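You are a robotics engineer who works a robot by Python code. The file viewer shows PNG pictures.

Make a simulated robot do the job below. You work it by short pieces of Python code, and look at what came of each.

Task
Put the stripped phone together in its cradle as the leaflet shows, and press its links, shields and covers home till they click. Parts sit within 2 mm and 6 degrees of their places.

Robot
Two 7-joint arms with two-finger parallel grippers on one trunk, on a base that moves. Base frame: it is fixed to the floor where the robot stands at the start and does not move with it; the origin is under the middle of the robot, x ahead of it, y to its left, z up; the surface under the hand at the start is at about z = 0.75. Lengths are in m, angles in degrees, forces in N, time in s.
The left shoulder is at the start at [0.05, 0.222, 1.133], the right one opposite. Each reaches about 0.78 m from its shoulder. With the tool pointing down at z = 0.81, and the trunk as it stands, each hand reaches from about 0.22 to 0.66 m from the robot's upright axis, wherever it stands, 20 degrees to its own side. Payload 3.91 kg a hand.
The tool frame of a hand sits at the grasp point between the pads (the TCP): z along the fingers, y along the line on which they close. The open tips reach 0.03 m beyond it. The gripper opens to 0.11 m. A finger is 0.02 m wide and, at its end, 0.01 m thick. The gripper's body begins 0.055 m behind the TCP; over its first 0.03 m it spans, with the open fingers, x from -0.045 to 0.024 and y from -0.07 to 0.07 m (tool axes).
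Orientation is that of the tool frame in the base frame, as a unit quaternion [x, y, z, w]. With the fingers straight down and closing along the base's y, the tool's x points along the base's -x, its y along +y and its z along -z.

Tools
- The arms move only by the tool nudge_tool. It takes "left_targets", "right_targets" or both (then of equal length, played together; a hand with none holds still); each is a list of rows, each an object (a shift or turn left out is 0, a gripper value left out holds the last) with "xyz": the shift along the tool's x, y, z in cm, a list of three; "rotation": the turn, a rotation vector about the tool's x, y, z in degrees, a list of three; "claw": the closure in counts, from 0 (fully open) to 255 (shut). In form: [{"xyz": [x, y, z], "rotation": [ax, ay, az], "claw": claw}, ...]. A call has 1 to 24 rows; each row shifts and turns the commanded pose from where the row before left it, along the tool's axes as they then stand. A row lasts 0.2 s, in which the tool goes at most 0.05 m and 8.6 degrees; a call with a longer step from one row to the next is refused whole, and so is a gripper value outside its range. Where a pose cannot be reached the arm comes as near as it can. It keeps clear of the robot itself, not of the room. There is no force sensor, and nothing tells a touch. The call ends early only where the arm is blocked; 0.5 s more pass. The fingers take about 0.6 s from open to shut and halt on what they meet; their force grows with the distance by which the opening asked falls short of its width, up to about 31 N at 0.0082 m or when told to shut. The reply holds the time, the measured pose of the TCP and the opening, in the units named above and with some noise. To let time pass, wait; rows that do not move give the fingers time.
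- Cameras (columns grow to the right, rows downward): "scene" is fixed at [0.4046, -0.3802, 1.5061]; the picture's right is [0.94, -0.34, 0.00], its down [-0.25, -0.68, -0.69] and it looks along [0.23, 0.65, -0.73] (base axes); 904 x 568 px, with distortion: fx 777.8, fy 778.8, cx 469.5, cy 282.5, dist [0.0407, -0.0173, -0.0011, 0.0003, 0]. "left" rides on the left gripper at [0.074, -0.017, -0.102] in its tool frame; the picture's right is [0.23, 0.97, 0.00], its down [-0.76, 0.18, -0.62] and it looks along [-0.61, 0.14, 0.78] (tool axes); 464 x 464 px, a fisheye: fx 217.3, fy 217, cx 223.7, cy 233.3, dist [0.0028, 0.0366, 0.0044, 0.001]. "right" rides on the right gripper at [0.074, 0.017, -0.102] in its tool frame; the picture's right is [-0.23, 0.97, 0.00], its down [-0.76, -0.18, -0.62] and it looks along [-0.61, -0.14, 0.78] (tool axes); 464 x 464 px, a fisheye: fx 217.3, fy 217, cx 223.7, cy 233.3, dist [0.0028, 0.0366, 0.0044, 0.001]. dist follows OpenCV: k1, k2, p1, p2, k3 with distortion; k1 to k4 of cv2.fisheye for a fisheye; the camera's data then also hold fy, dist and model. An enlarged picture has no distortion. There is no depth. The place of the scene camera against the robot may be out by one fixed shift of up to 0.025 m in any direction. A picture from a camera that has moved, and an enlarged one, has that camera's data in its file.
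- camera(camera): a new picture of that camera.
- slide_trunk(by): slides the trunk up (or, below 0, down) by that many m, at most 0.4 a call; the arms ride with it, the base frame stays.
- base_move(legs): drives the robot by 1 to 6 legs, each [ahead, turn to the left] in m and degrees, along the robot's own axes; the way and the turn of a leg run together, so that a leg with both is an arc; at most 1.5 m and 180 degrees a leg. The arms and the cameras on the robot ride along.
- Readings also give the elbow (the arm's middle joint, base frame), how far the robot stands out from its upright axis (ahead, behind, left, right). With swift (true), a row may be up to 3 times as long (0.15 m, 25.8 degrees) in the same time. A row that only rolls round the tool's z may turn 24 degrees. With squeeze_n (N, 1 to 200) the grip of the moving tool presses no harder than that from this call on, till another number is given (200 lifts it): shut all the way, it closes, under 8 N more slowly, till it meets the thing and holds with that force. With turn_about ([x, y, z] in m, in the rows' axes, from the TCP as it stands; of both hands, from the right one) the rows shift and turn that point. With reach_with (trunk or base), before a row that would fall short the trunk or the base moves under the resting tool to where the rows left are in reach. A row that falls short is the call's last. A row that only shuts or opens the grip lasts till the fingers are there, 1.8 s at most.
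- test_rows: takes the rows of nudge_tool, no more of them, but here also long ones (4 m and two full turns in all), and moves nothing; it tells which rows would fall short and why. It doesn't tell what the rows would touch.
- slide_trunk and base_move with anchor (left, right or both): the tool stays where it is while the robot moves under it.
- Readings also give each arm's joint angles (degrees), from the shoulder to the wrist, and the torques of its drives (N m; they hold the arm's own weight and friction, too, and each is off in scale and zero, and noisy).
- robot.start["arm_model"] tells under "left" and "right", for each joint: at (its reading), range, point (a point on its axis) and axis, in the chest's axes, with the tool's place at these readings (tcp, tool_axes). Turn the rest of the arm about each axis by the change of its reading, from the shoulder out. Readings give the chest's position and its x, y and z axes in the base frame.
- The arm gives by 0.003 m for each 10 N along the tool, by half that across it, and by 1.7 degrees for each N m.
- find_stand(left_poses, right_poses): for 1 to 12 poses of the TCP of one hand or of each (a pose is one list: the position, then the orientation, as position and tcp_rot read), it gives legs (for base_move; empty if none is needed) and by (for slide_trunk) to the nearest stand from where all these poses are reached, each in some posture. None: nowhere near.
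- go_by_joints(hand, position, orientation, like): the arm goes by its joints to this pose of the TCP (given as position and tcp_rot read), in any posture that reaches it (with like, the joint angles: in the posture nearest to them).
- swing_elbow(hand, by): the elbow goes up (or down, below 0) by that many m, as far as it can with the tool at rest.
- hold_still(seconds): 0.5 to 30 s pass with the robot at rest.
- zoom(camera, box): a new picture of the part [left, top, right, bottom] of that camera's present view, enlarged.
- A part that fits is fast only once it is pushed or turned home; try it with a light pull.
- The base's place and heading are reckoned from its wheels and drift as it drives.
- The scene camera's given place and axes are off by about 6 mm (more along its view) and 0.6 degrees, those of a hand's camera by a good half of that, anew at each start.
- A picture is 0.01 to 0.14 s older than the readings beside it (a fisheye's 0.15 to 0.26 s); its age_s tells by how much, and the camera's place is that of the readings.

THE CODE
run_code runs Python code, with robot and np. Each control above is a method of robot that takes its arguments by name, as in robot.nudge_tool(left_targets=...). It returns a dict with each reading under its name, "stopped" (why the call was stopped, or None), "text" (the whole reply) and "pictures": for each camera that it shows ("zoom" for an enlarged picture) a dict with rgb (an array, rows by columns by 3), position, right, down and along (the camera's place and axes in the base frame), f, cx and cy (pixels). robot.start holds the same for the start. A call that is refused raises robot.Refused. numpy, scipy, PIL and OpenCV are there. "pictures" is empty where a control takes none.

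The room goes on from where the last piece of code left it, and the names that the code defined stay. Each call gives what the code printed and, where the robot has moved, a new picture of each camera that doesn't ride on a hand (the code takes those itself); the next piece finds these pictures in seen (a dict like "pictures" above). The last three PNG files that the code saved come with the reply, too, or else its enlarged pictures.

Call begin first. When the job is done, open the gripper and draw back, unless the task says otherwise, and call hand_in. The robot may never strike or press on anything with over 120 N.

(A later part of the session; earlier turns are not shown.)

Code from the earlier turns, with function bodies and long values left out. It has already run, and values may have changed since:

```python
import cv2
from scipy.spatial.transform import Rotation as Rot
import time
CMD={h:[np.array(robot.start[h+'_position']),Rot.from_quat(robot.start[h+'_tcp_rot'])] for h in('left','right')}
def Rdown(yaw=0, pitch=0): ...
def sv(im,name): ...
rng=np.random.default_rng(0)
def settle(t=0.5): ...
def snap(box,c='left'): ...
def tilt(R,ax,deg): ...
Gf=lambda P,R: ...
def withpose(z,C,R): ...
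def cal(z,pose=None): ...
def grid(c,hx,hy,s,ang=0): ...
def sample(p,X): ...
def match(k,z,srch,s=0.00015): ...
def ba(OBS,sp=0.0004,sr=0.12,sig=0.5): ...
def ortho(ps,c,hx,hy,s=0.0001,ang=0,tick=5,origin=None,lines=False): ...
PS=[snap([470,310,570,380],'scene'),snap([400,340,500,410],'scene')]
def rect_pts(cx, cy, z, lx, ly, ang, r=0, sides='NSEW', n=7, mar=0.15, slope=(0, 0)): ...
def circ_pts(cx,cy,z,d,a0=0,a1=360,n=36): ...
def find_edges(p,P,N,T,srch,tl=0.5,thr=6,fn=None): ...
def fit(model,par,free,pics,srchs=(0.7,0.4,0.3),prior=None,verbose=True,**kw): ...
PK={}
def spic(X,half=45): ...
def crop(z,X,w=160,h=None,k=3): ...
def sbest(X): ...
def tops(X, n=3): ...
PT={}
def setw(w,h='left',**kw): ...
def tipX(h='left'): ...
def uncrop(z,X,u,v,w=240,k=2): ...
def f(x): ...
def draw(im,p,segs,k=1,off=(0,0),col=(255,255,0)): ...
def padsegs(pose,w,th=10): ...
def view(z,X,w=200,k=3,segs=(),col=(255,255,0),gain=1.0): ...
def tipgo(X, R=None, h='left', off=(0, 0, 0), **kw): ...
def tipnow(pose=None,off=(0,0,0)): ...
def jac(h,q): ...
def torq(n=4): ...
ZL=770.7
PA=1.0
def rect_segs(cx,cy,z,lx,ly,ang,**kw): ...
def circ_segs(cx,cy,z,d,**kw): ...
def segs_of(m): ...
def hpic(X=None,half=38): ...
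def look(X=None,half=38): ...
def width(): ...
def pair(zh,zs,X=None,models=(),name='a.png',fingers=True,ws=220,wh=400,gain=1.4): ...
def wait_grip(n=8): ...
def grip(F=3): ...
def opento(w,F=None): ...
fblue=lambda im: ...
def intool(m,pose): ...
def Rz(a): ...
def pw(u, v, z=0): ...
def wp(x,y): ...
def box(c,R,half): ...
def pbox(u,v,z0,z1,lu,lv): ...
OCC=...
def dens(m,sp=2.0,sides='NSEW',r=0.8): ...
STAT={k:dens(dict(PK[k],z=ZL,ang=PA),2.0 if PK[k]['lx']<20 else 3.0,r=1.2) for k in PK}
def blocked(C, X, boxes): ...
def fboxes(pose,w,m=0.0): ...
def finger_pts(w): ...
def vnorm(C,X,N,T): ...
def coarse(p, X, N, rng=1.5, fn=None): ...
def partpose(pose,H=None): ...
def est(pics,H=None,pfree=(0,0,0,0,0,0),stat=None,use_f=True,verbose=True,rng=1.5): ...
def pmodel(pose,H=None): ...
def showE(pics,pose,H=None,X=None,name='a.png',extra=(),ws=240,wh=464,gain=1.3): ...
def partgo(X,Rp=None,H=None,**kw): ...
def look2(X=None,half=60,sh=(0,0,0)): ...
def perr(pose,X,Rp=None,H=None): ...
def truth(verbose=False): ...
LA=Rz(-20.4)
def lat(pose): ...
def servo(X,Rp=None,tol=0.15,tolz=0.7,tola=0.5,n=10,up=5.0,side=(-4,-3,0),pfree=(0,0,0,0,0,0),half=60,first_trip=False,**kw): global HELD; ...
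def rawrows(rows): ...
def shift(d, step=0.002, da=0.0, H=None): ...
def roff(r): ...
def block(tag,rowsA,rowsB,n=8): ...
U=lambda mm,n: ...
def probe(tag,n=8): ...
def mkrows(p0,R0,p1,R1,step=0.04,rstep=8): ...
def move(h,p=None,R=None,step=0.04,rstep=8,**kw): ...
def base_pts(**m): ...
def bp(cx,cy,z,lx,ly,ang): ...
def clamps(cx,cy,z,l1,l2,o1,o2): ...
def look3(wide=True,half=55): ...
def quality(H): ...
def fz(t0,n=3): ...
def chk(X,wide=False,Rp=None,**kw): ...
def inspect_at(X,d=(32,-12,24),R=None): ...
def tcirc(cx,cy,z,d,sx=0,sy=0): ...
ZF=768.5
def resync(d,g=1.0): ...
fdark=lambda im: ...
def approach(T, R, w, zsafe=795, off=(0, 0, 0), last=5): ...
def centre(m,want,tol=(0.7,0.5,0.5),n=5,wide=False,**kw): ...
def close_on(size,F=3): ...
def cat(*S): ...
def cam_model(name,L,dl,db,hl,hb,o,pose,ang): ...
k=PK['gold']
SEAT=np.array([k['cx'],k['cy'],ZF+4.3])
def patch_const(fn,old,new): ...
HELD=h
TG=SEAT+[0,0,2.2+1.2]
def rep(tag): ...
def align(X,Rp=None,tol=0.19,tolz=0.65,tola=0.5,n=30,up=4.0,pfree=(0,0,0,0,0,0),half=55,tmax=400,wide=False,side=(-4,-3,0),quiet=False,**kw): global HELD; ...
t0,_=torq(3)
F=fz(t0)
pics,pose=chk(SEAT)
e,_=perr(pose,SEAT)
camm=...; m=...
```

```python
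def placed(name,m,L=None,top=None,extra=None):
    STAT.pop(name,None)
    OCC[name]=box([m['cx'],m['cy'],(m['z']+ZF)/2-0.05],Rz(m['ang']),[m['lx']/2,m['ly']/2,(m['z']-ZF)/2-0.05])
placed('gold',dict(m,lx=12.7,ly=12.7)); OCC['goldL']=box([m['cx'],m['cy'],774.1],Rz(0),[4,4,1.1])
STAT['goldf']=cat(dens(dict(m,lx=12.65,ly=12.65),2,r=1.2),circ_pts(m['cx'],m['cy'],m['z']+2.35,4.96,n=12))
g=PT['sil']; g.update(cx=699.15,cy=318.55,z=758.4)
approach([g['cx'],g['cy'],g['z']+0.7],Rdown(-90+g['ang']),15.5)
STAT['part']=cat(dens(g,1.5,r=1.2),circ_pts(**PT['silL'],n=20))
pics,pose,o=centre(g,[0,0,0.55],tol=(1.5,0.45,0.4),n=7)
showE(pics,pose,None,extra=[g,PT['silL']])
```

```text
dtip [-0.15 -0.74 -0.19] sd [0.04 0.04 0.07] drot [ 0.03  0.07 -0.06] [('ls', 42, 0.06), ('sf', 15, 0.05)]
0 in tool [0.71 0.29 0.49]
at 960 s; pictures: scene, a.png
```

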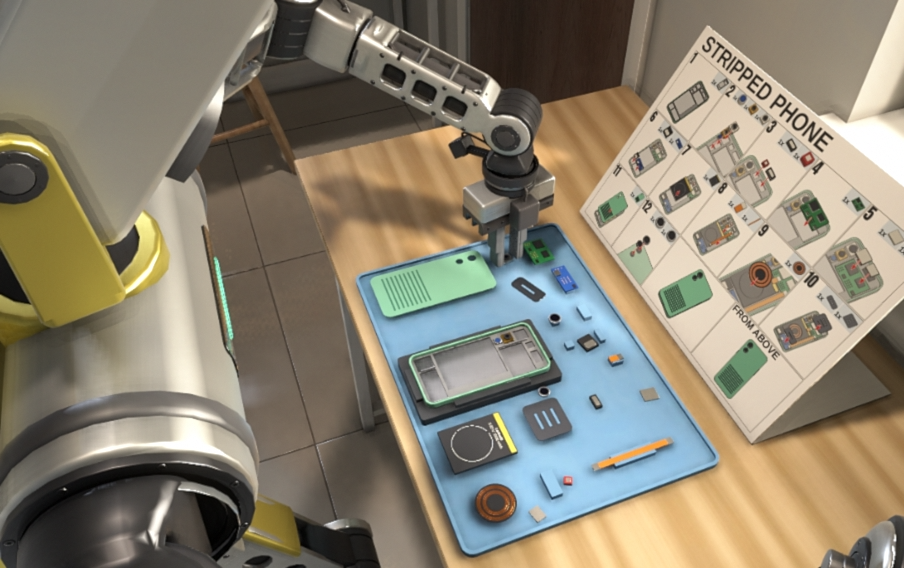

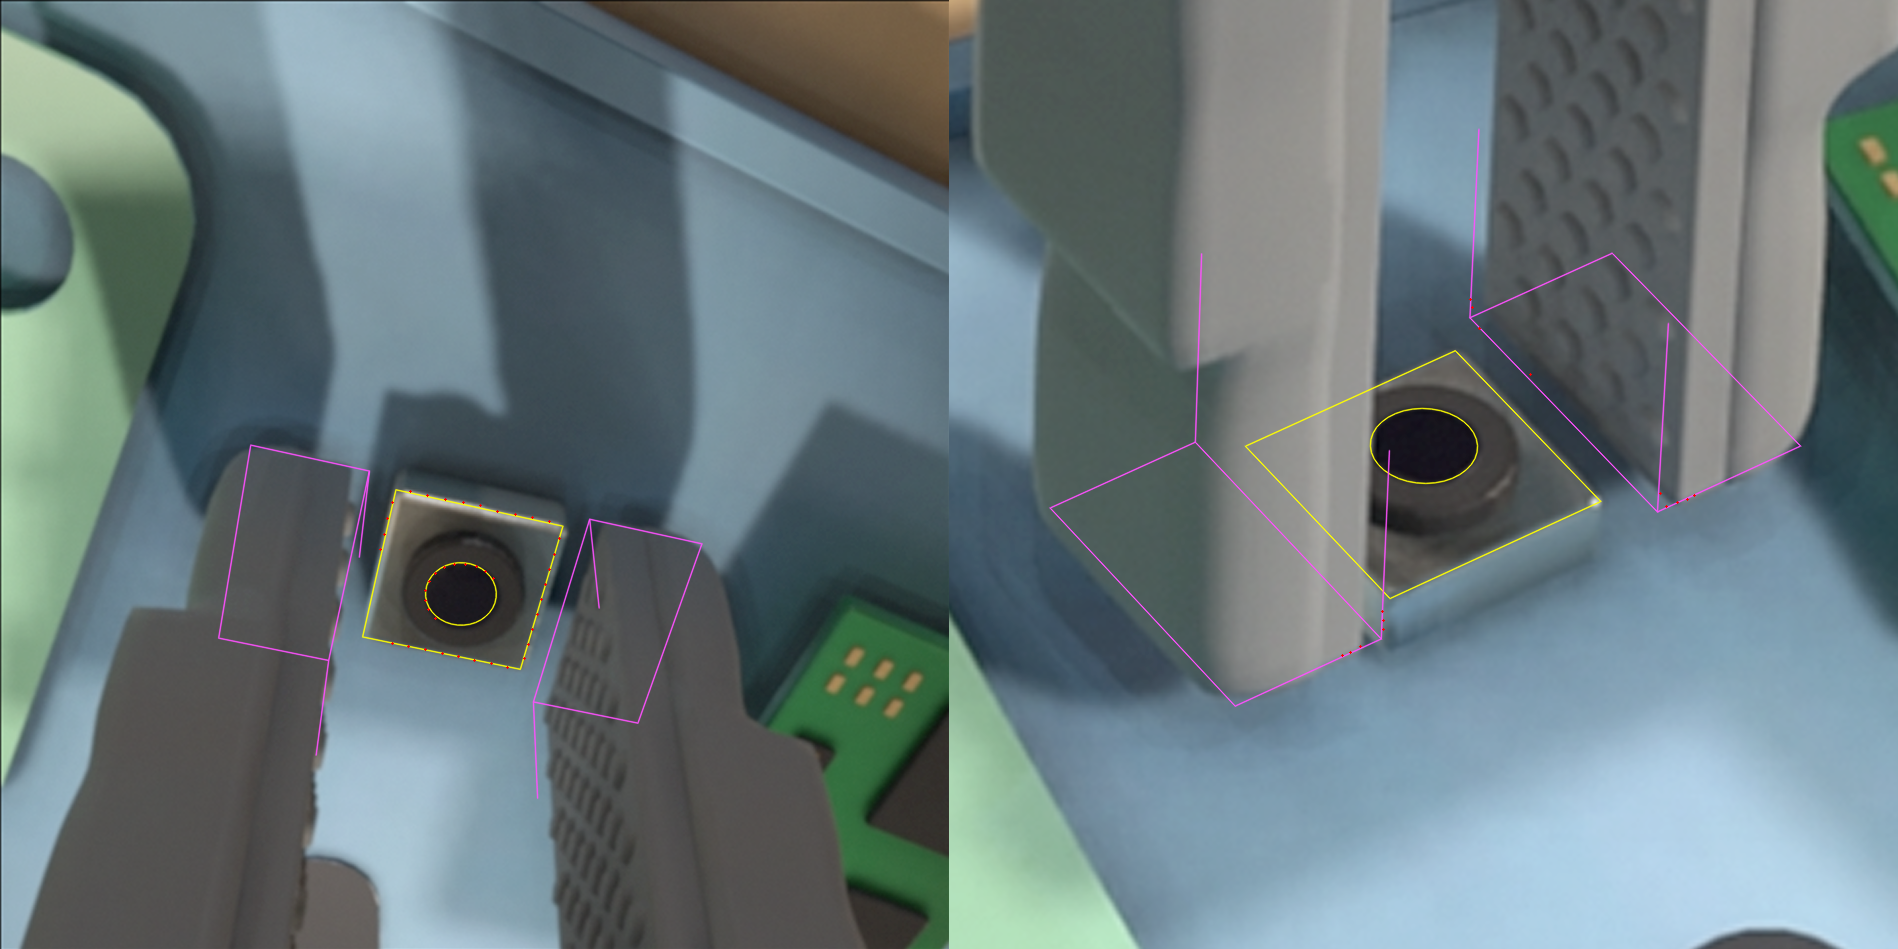

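```python
r=settle(); print(r['left_width'])
close_on(10.5)
zh=hpic()
HELD=cam_model('sil',14.67,6.14,10.4,2.15,4.5,o,pose,g['ang'])
shift([0,0,4],0.002); settle(); print(width())
pics=look3(False); pics[0]=hpic()
STAT.pop('part')
pose,h=est(pics,HELD,(0.5,0.3,0.3,3,3,2),use_f=True,stat=[])
showE([zh]+pics,pose,h)
```

```text
0.0158
widths 13.0 10.0 10.0
10.0
  dtip [-0.14 -0.46 -0.45] sd [0.3  0.65 0.7 ] drot [-0.    0.03 -0.01] [('lp', 27, 0.04), ('sf', 16, 0.05), ('sp', 15, 0.06)]
  part in tool [ 0.4  -0.08  0.6 ] dR [-0.74 -1.13  0.81] sd [0.06 0.09 0.09 1.36 0.66 0.84]
at 968 s; pictures: scene, a.png
```

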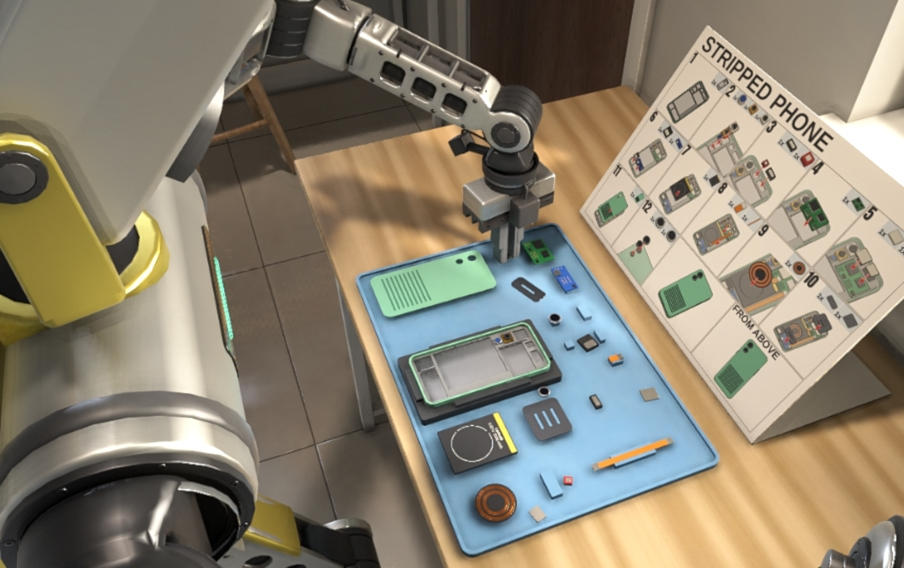

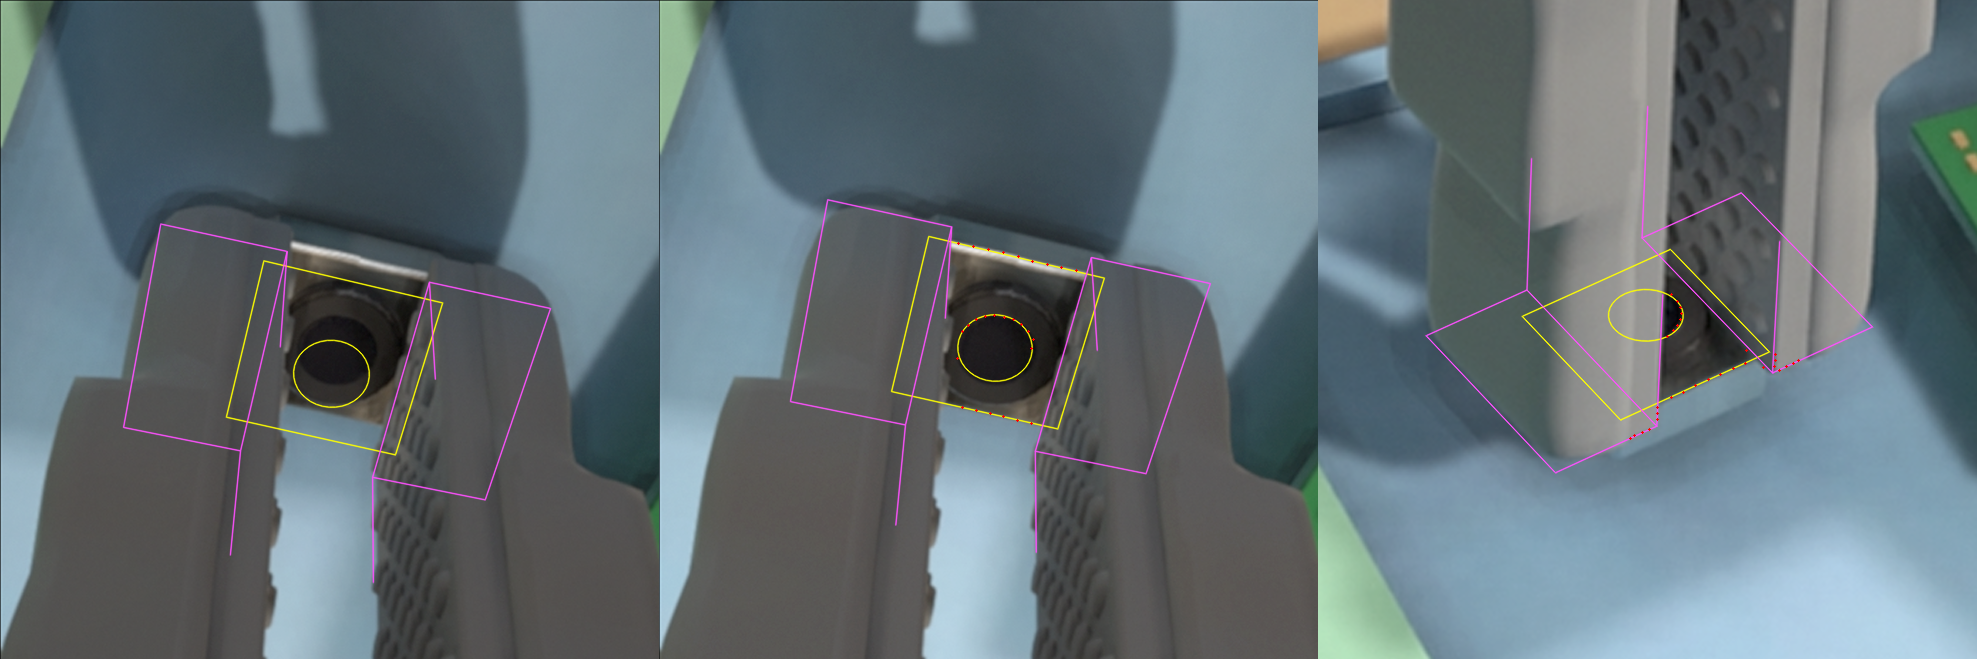

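```python
def wait_grip(n=8):
    w=None; settle(1.0)
    for i in range(n):
        r=settle()
        if w is not None and abs(r['left_width']-w)<0.00011: break
        w=r['left_width']
    return r['left_width']*1000
HELD=dict(h,R=HELD['R'])
shift([0,0,30],0.01)
k=PK['sil']; SEAT=np.array([k['cx'],k['cy'],773.0])
partgo(SEAT+[0,0,20],step=0.02); partgo(SEAT+[0,0,6],step=0.004); settle()
pics=look3()+[hpic()]; pose,h=est(pics,HELD,(0.5,0.2,0.4,1,1,1.5),use_f=False)
HELD=h; resync(tipnow(pose)-tipnow(),0.7)
showE([pics[3],pics[1]],pose,h,extra=[dict(k,z=ZL)],name='b.png')
TG=SEAT+[0,0,3.6]; partgo(TG,step=0.002)
pics,pose,ok=align(TG,tol=0.16); print(tipnow(pose))
showE(pics[:2],pose,HELD,extra=[dict(k,z=ZL)])
```

```text
dtip [-0.39 -0.04  0.6 ] sd [0.03 0.05 0.11] drot [0.02 0.13 0.22] [('ls', 111, 0.09), ('lp', 33, 0.07), ('sp', 21, 0.05), ('ls', 161, 0.06), ('lp', 31, 0.09), ('ls', 56, 0.09), ('lp', 36, 0.09)]
  part in tool [0.03 0.12 0.81] dR [ 0.91 -1.   -3.3 ] sd [0.06 0.05 0.11 0.68 0.44 0.59]
  dtip [-0.23  0.05  0.41] sd [0.03 0.03 0.06] drot [ 0.03  0.21 -0.01] [('ls', 92, 0.07), ('lp', 34, 0.09), ('sp', 20, 0.08), ('ls', 127, 0.08), ('lp', 31, 0.12)]
0: -0.26 0.11 0.38 a0.0 | 1: -0.29 0.08 0.37 a-0.2 | 2: -0.12 0.56 0.21 a-0.2 | 3: 0.10 -0.30 -0.05 a-0.1 | 4: -0.42 0.10 0.22 a-0.2 | 5: 0.03 -0.11 0.05 a-0.2 OK dt [ 0.   -0.06  0.  ] tilt [ 0.02 -0.07] 73
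[660.2719 176.4968 777.4517]
at 988 s; pictures: scene, b.png, a.png
```

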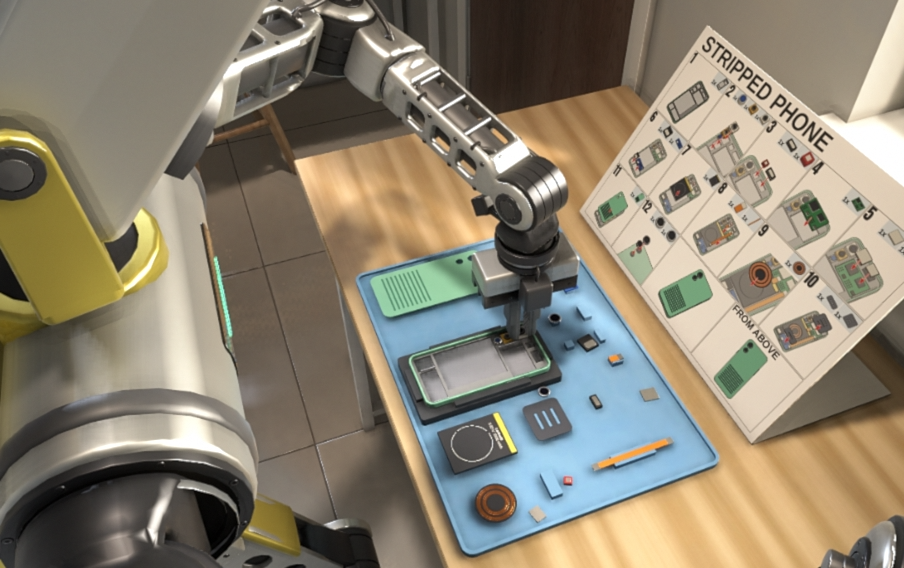

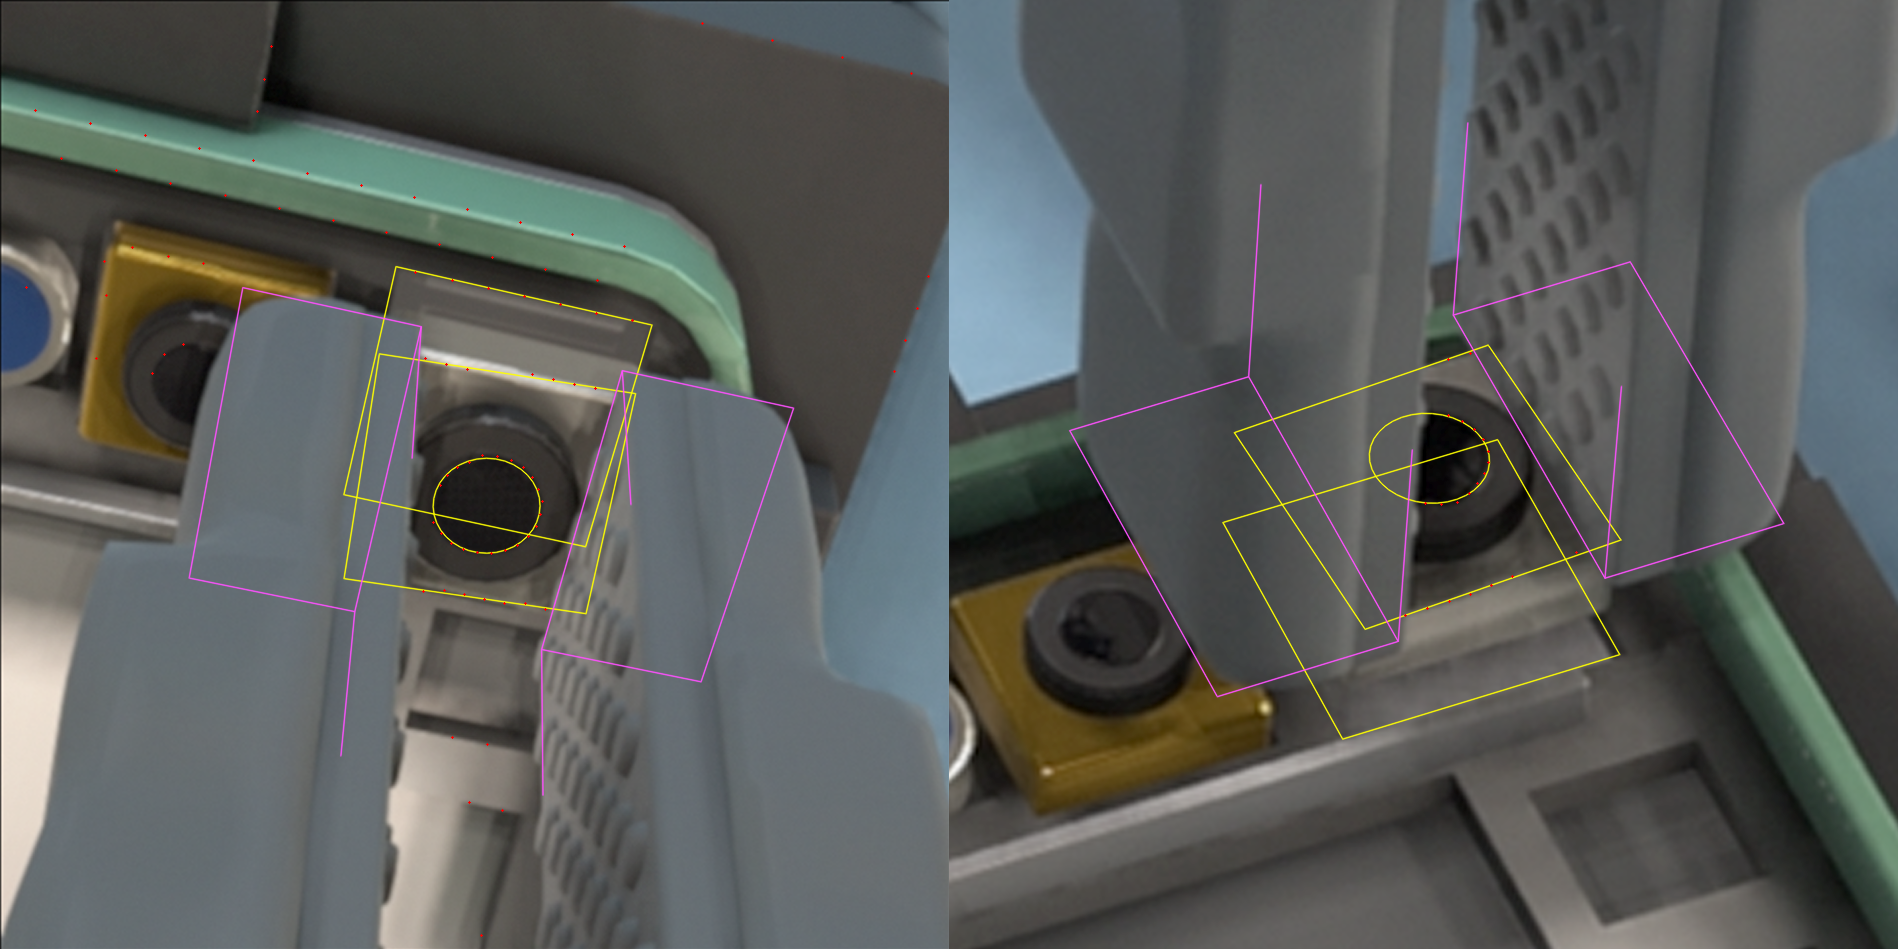

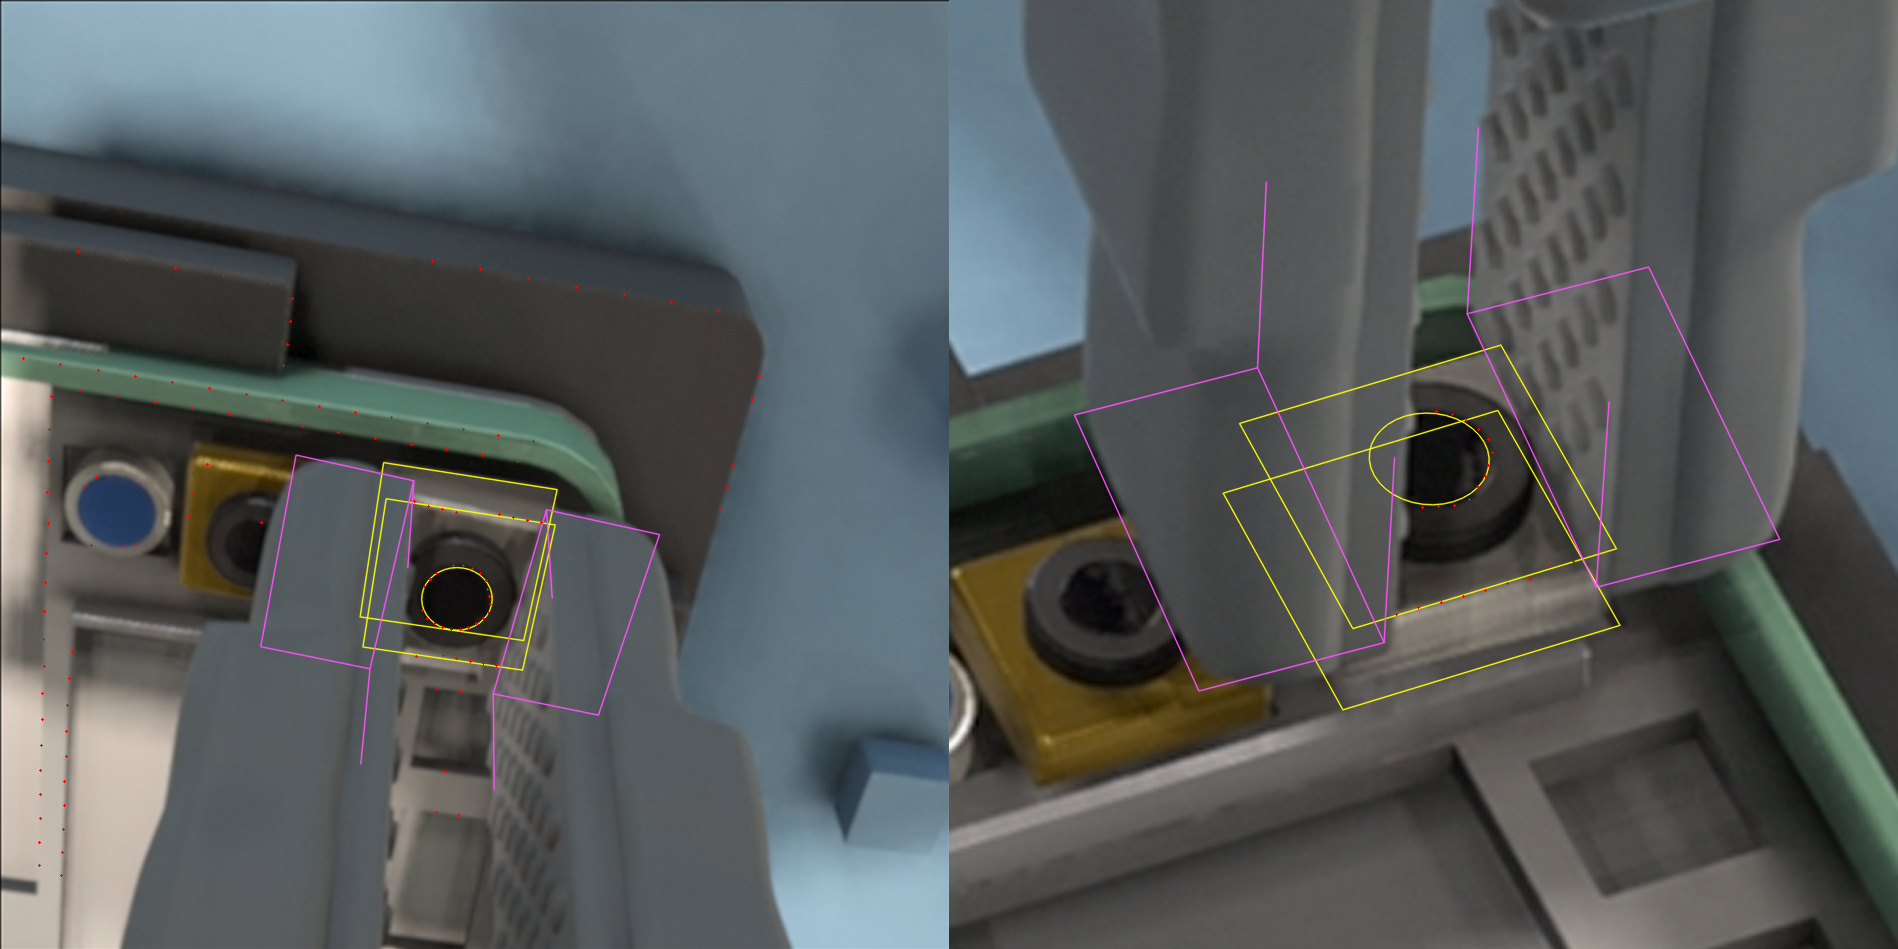

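```python
shift([0,0,5],0.003)
H0=cam_model('sil',14.67,6.14,10.4,2.15,4.5,[0.3,0,0.6],(None,Rdown(-90+g['ang'])),g['ang'])
HELD=H0; partgo(SEAT+[0,0,8]); settle()
pics=look3()+[hpic()]; pose,h=est(pics,HELD,(0.5,0.2,0.4,0,0,0),use_f=False)
def ortho_part(z,pose,H,half=11,s=0.03,dz=0,gain=1.3,segs=None):
    c,R=partpose(pose,H); a=np.arange(half,-half,-s); B,A=np.meshgrid(a,a)
    X=(c+R.apply(np.stack([A,B,np.full_like(A,dz)],-1).reshape(-1,3))).reshape(A.shape+(3,))/1000
    im,_=sample(cal(z),X); im=(255*(im/255.)**(1/gain)).astype(np.uint8)
    for p0,p1 in (H['segs'] if segs is None else segs):
        if abs(p0[2]*1000-dz)<0.3:
            f=lambda p:(int(round((half-p[1]*1000)/s*16)),int(round((half-p[0]*1000)/s*16)))
            cv2.line(im,f(p0),f(p1),(255,255,0),1,cv2.LINE_AA,4)
    return im
sv(np.hstack([ortho_part(pics[3],pose,h,s=0.025),ortho_part(pics[1],pose,h,s=0.025)]),'a.png')
```

```text
dtip [-0.07 -0.07 -0.02] sd [0.03 0.05 0.11] drot [ 0.16 -0.24  0.28] [('ls', 111, 0.07), ('lp', 31, 0.12), ('sp', 20, 0.07), ('ls', 173, 0.08), ('lp', 19, 0.06), ('ls', 61, 0.1), ('lp', 34, 0.06)]
  part in tool [0.13 0.25 1.14] dR [0. 0. 0.] sd [0.06 0.04 0.11 0.   0.   0.  ]
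at 989 s; pictures: scene, a.png
```

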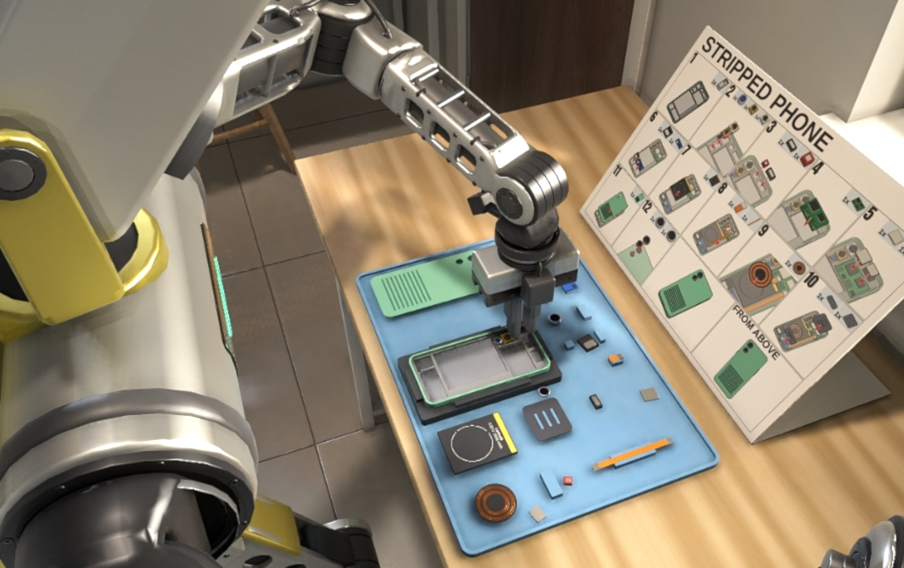

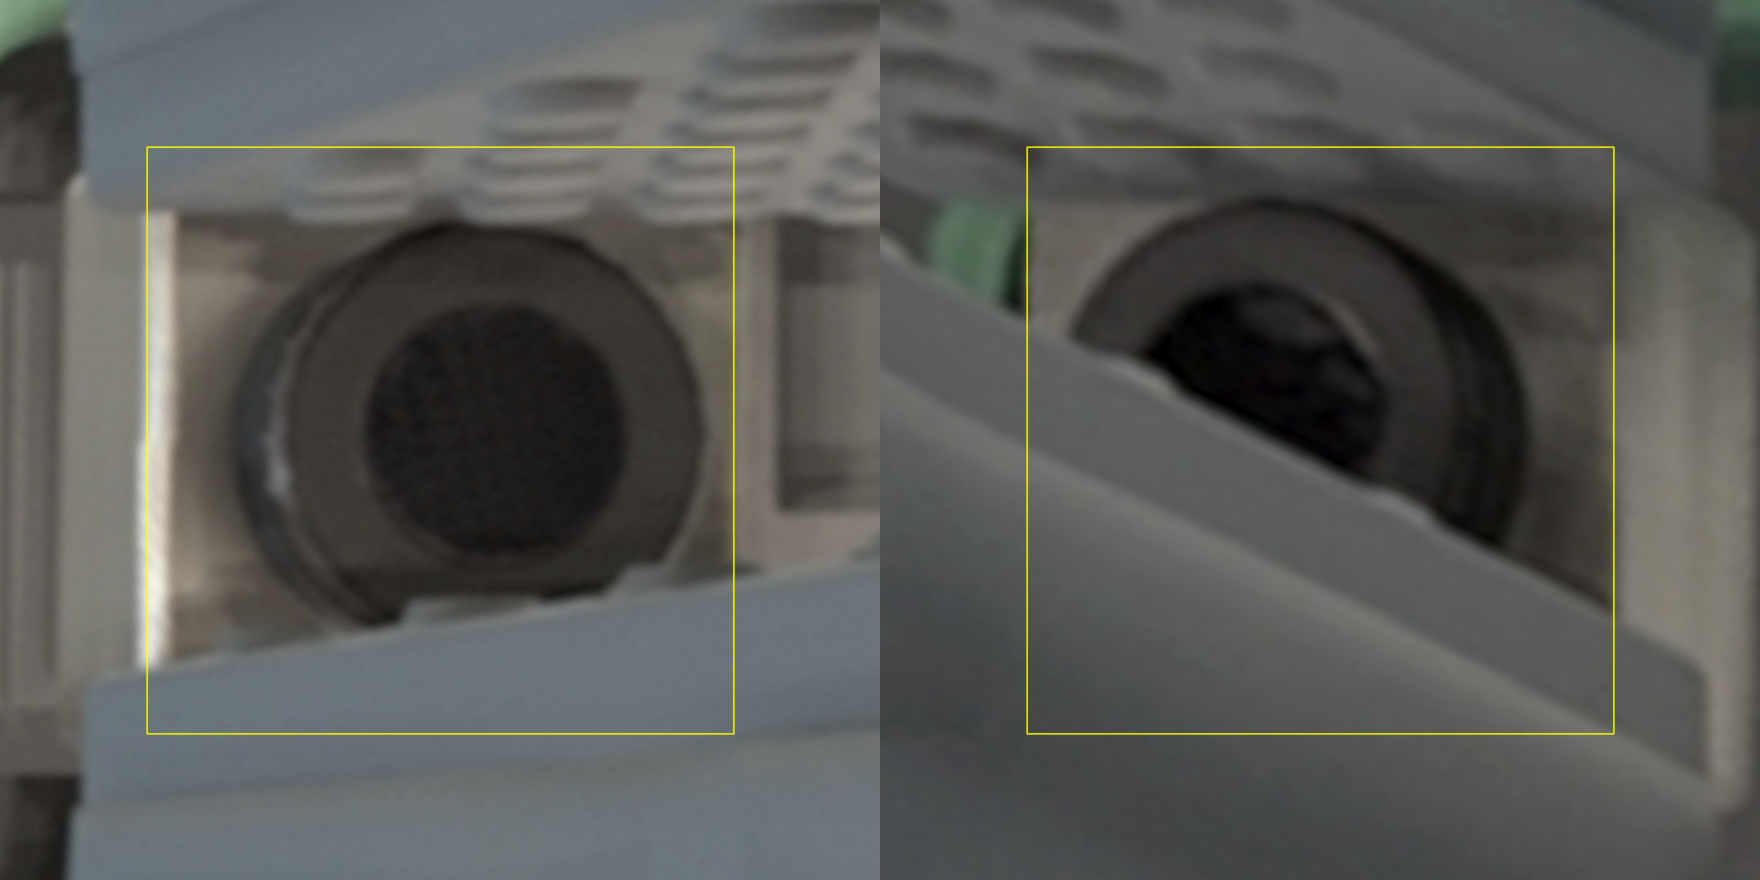

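```python
HELD=dict(h,R=h['R']*Rz(-0.95))
HELD['pts']=cat(dens(dict(cx=0,cy=0,z=0,lx=14.7,ly=14.7,ang=0),1.2,sides='E',r=1.2),dens(dict(cx=0,cy=0,z=-4.4,lx=14.8,ly=14.8,ang=0),1.2,sides='W',r=1.2),circ_pts(0,0,2.15,6.2,n=32))
HELD['self']=lambda c,R:[box(c+R.apply([0,0,1.0]),R,[4.7,4.7,0.95]),box(c+R.apply([0,0,-2.2]),R,[7.1,7.1,2.0])]
pose,HELD=est(pics,HELD,(0.3,0.2,0.3,0,0,0),use_f=False)
TG=SEAT+[0,0,3.3]; partgo(TG+[0,0,4]); partgo(TG,step=0.002)
pics,pose,ok=align(TG,tol=0.16); print(tipnow(pose))
zh=hpic(); zh['pose']=pose
showE([zh,pics[1]],pose,HELD,extra=[dict(k,z=ZL)])
```

```text
dtip [-0.11  0.    0.11] sd [0.03 0.05 0.1 ] drot [ 0.17 -0.32  0.33] [('ls', 109, 0.06), ('lp', 42, 0.08), ('sp', 24, 0.08), ('ls', 170, 0.08), ('lp', 37, 0.1), ('ls', 60, 0.11), ('lp', 44, 0.04)]
  part in tool [0.06 0.27 1.27] dR [0. 0. 0.] sd [0.06 0.03 0.11 0.   0.   0.  ]
  dtip [ 0.33 -0.27  0.6 ] sd [0.03 0.03 0.05] drot [ 0.22 -0.26  0.15] [('ls', 98, 0.06), ('lp', 39, 0.07), ('sp', 23, 0.06), ('ls', 161, 0.08), ('lp', 31, 0.13)]
0: 0.32 -0.27 0.59 a0.2 | 1: 0.12 0.08 -0.43 a0.1 OK dt [ 0.13  0.11 -0.33] tilt [-0.03 -0.23] 30
[660.222  176.6649 777.1405]
at 994 s; pictures: scene, a.png
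```

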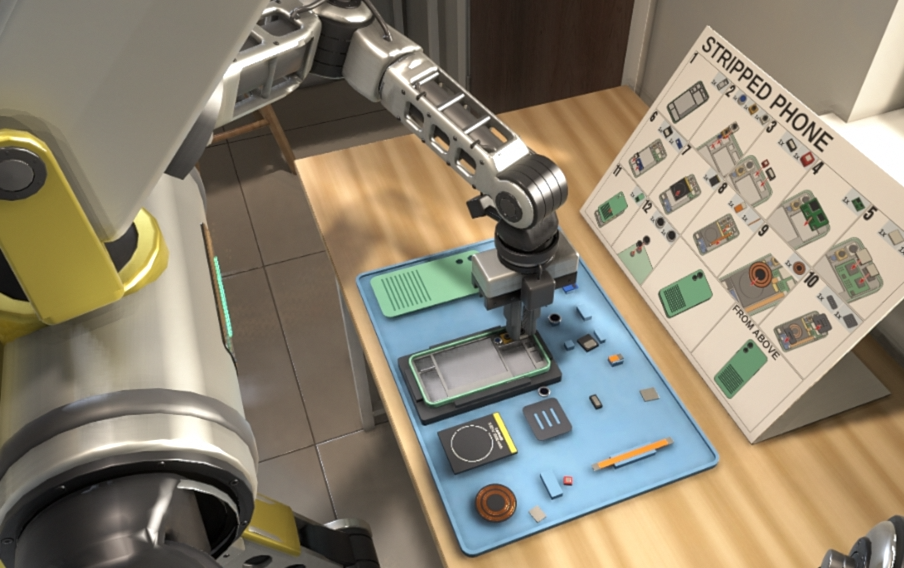

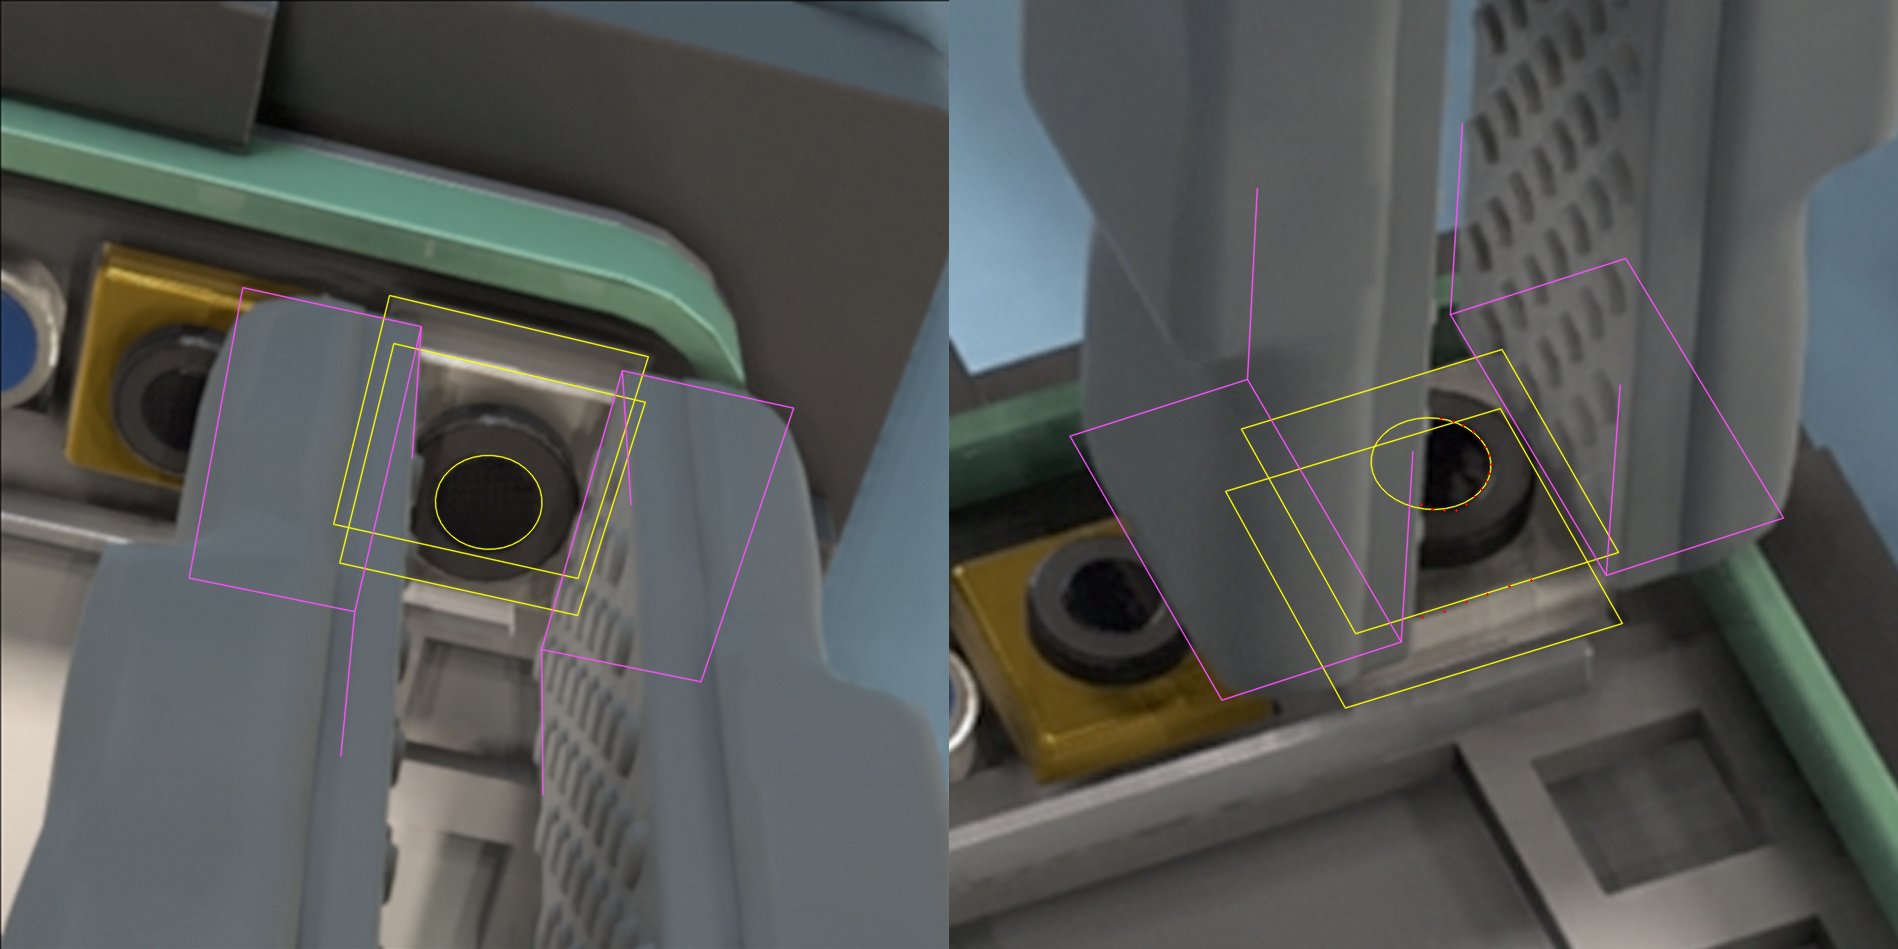

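```python
def lower(SEAT,n=1,lim=0.27,Fmax=1.5,Rp=None,**kw):
    t0,_=torq(3); good=True
    for i in range(n):
        shift([0,0,-1.0]); F=fz(t0); pics,pose=chk(SEAT,verbose=False,Rp=Rp,**kw); e,_=perr(pose,SEAT,Rp); print('F',F.round(1))
        good=np.abs(Rz(-PA).apply(e)[:2]).max()<lim
        if F[2]>Fmax or not good: break
    return good,F,pics,pose
good,F,pics,pose=lower(SEAT,1)
if good:
    print(opento(14,3)); shift([0,0,12],0.003)
    zh,zs,zw=inspect_at(SEAT,(30,-12,24))
    m=fit(camm,dict(cx=SEAT[0],cy=SEAT[1],z=SEAT[2],ang=PA,L=14.67,dl=6.14,hl=2.15,sx=0,sy=0),['cx','cy','z','ang','sx','sy'],[zh,zs],srchs=(0.8,0.4,0.25)); print(SEAT)
    X=SEAT/1000
    sv(np.hstack([view(zh,X,300,3,rect_segs(m['cx'],m['cy'],m['z'],14.67,14.67,m['ang'])),view(zs,X,180,5)]),'a.png')
else: showE(pics,pose,HELD,extra=[dict(k,z=ZL)])
```

```text
err [0.17 0.11 2.01] [ 0.07 -0.27  0.02]
F [0.2 0.2 0.4]
13.899999999999999
  dtip [ 0.22 -1.52 -0.73] sd [0.04 0.05 0.14] drot [-0.05  0.21 -0.07] [('ls', 166, 0.07), ('ls', 321, 0.09)]
{'cx': 660.93, 'cy': 176.47, 'z': 773.14, 'ang': 0.77, 'sx': 0.63, 'sy': -0.47} n 128 med 0.046
[660.3778 176.6441 773.    ]
at 1003 s; pictures: scene, a.png
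```

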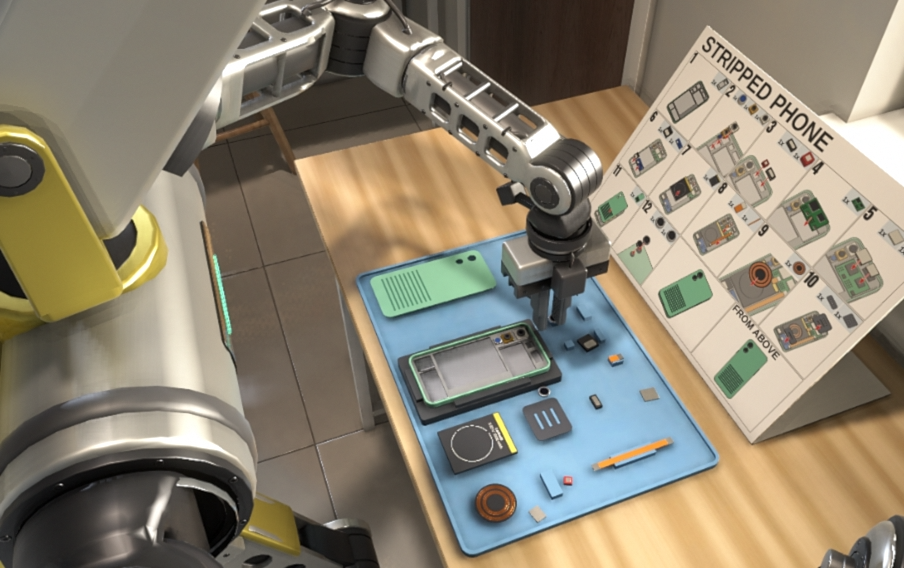

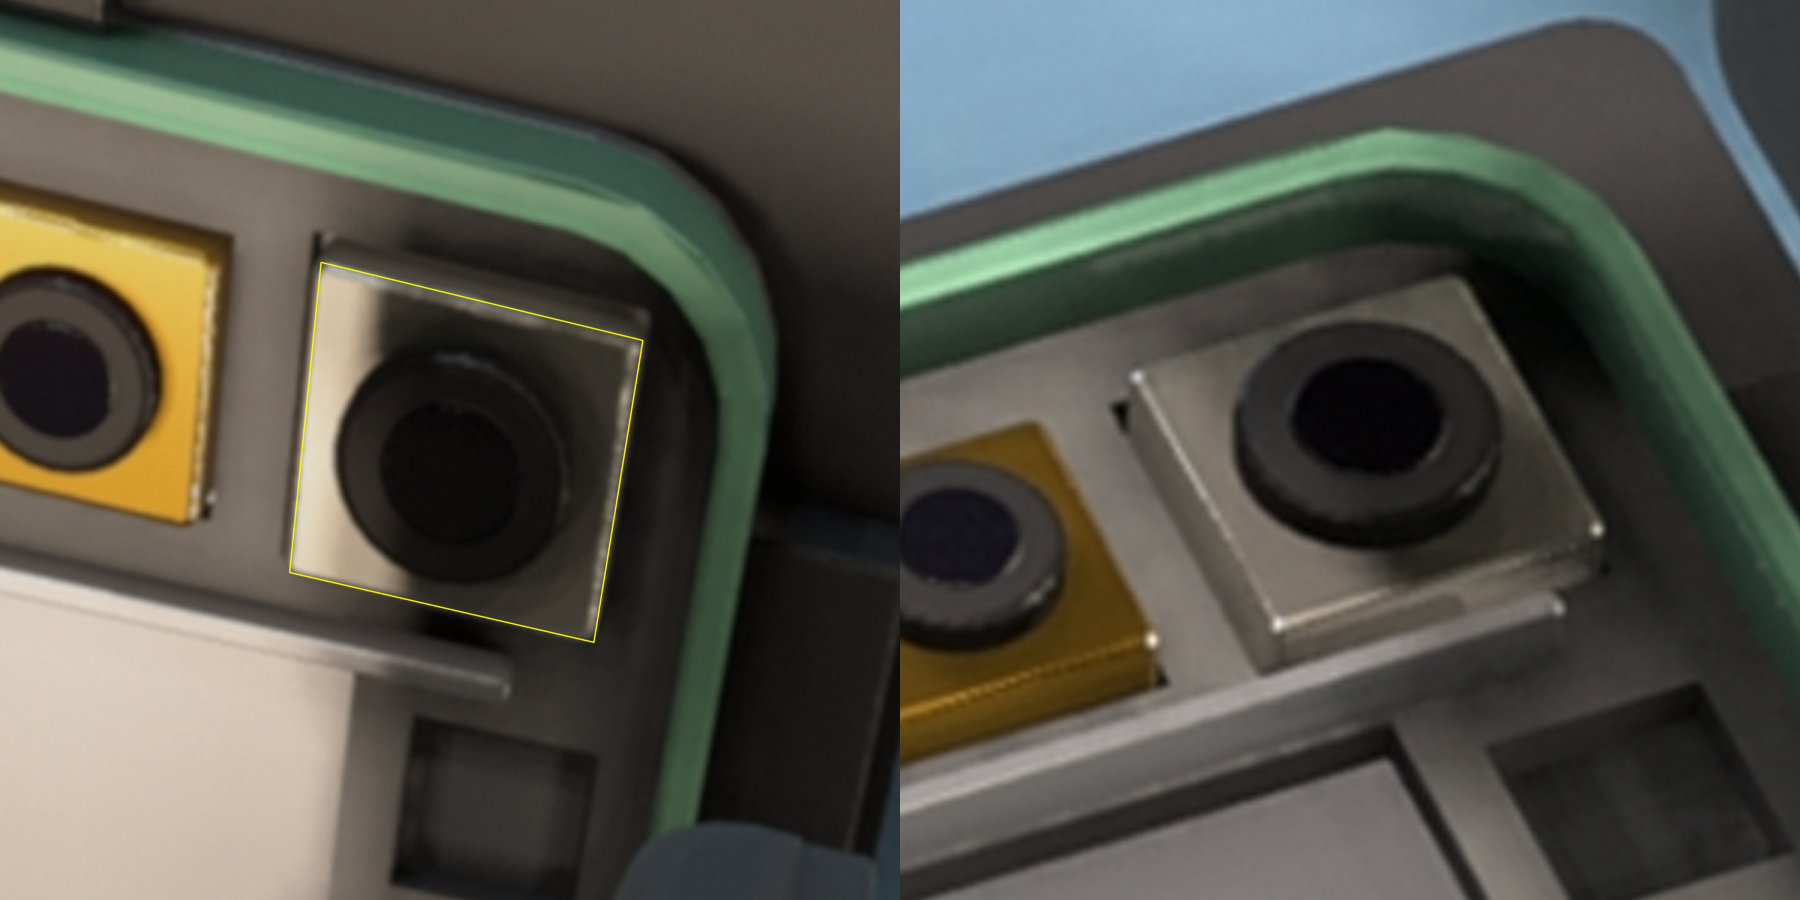

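```python
placed('sil',dict(m,lx=14.7,ly=14.7)); OCC['silL']=box([m['cx'],m['cy'],774.1],Rz(0),[5,5,1.1]); MS=dict(m)
STAT['silf']=circ_pts(m['cx'],m['cy'],m['z']+2.15,6.14,n=14)
def frame_pts(dx,dy,da,keys):
    P,N,T=cat(*[STAT[k] for k in keys]); c=np.array([0.5971,0.15155,0]); R=Rz(da)
    return c+R.apply(P-c)+np.array([dx,dy,0])/1000,R.apply(N),R.apply(T)
def frame_shift(pics,keys=('red','ear','main','bat','spk','sub')):
    return fit(frame_pts,dict(dx=0,dy=0,da=0,keys=[k for k in keys if k in STAT]),['dx','dy','da'],pics,srchs=(0.6,0.3,0.25))
z1=snap([470,310,570,380],'scene'); z2=snap([400,340,500,410],'scene')
frame_shift(PS); frame_shift([z1,z2])
for nm,mm in (('sil',dict(cx=660.9,cy=176.5,z=773.1,lx=14.7,ly=14.7,ang=1)),('gold',dict(cx=642.7,cy=176.35,z=773.0,lx=12.7,ly=12.7,ang=1))):
    fit(rect_pts,mm,['cx','cy','lx','ly'],[z1],srchs=(0.5,0.25))
sv(ortho([z1],[0.650,0.165,0.7707],0.026,0.03,0.00005),'a.png')
```

```text
{'dx': 0.02, 'dy': -0.01, 'da': 0.03} n 285 med 0.015
{'dx': 0.31, 'dy': -0.01, 'da': -0.09} n 283 med 0.016
{'cx': 661.03, 'cy': 176.48, 'lx': 14.61, 'ly': 14.74} n 27 med 0.008
{'cx': 642.79, 'cy': 176.46, 'lx': 12.8, 'ly': 12.5} n 28 med 0.019
at 1003 s; pictures: a.png
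```

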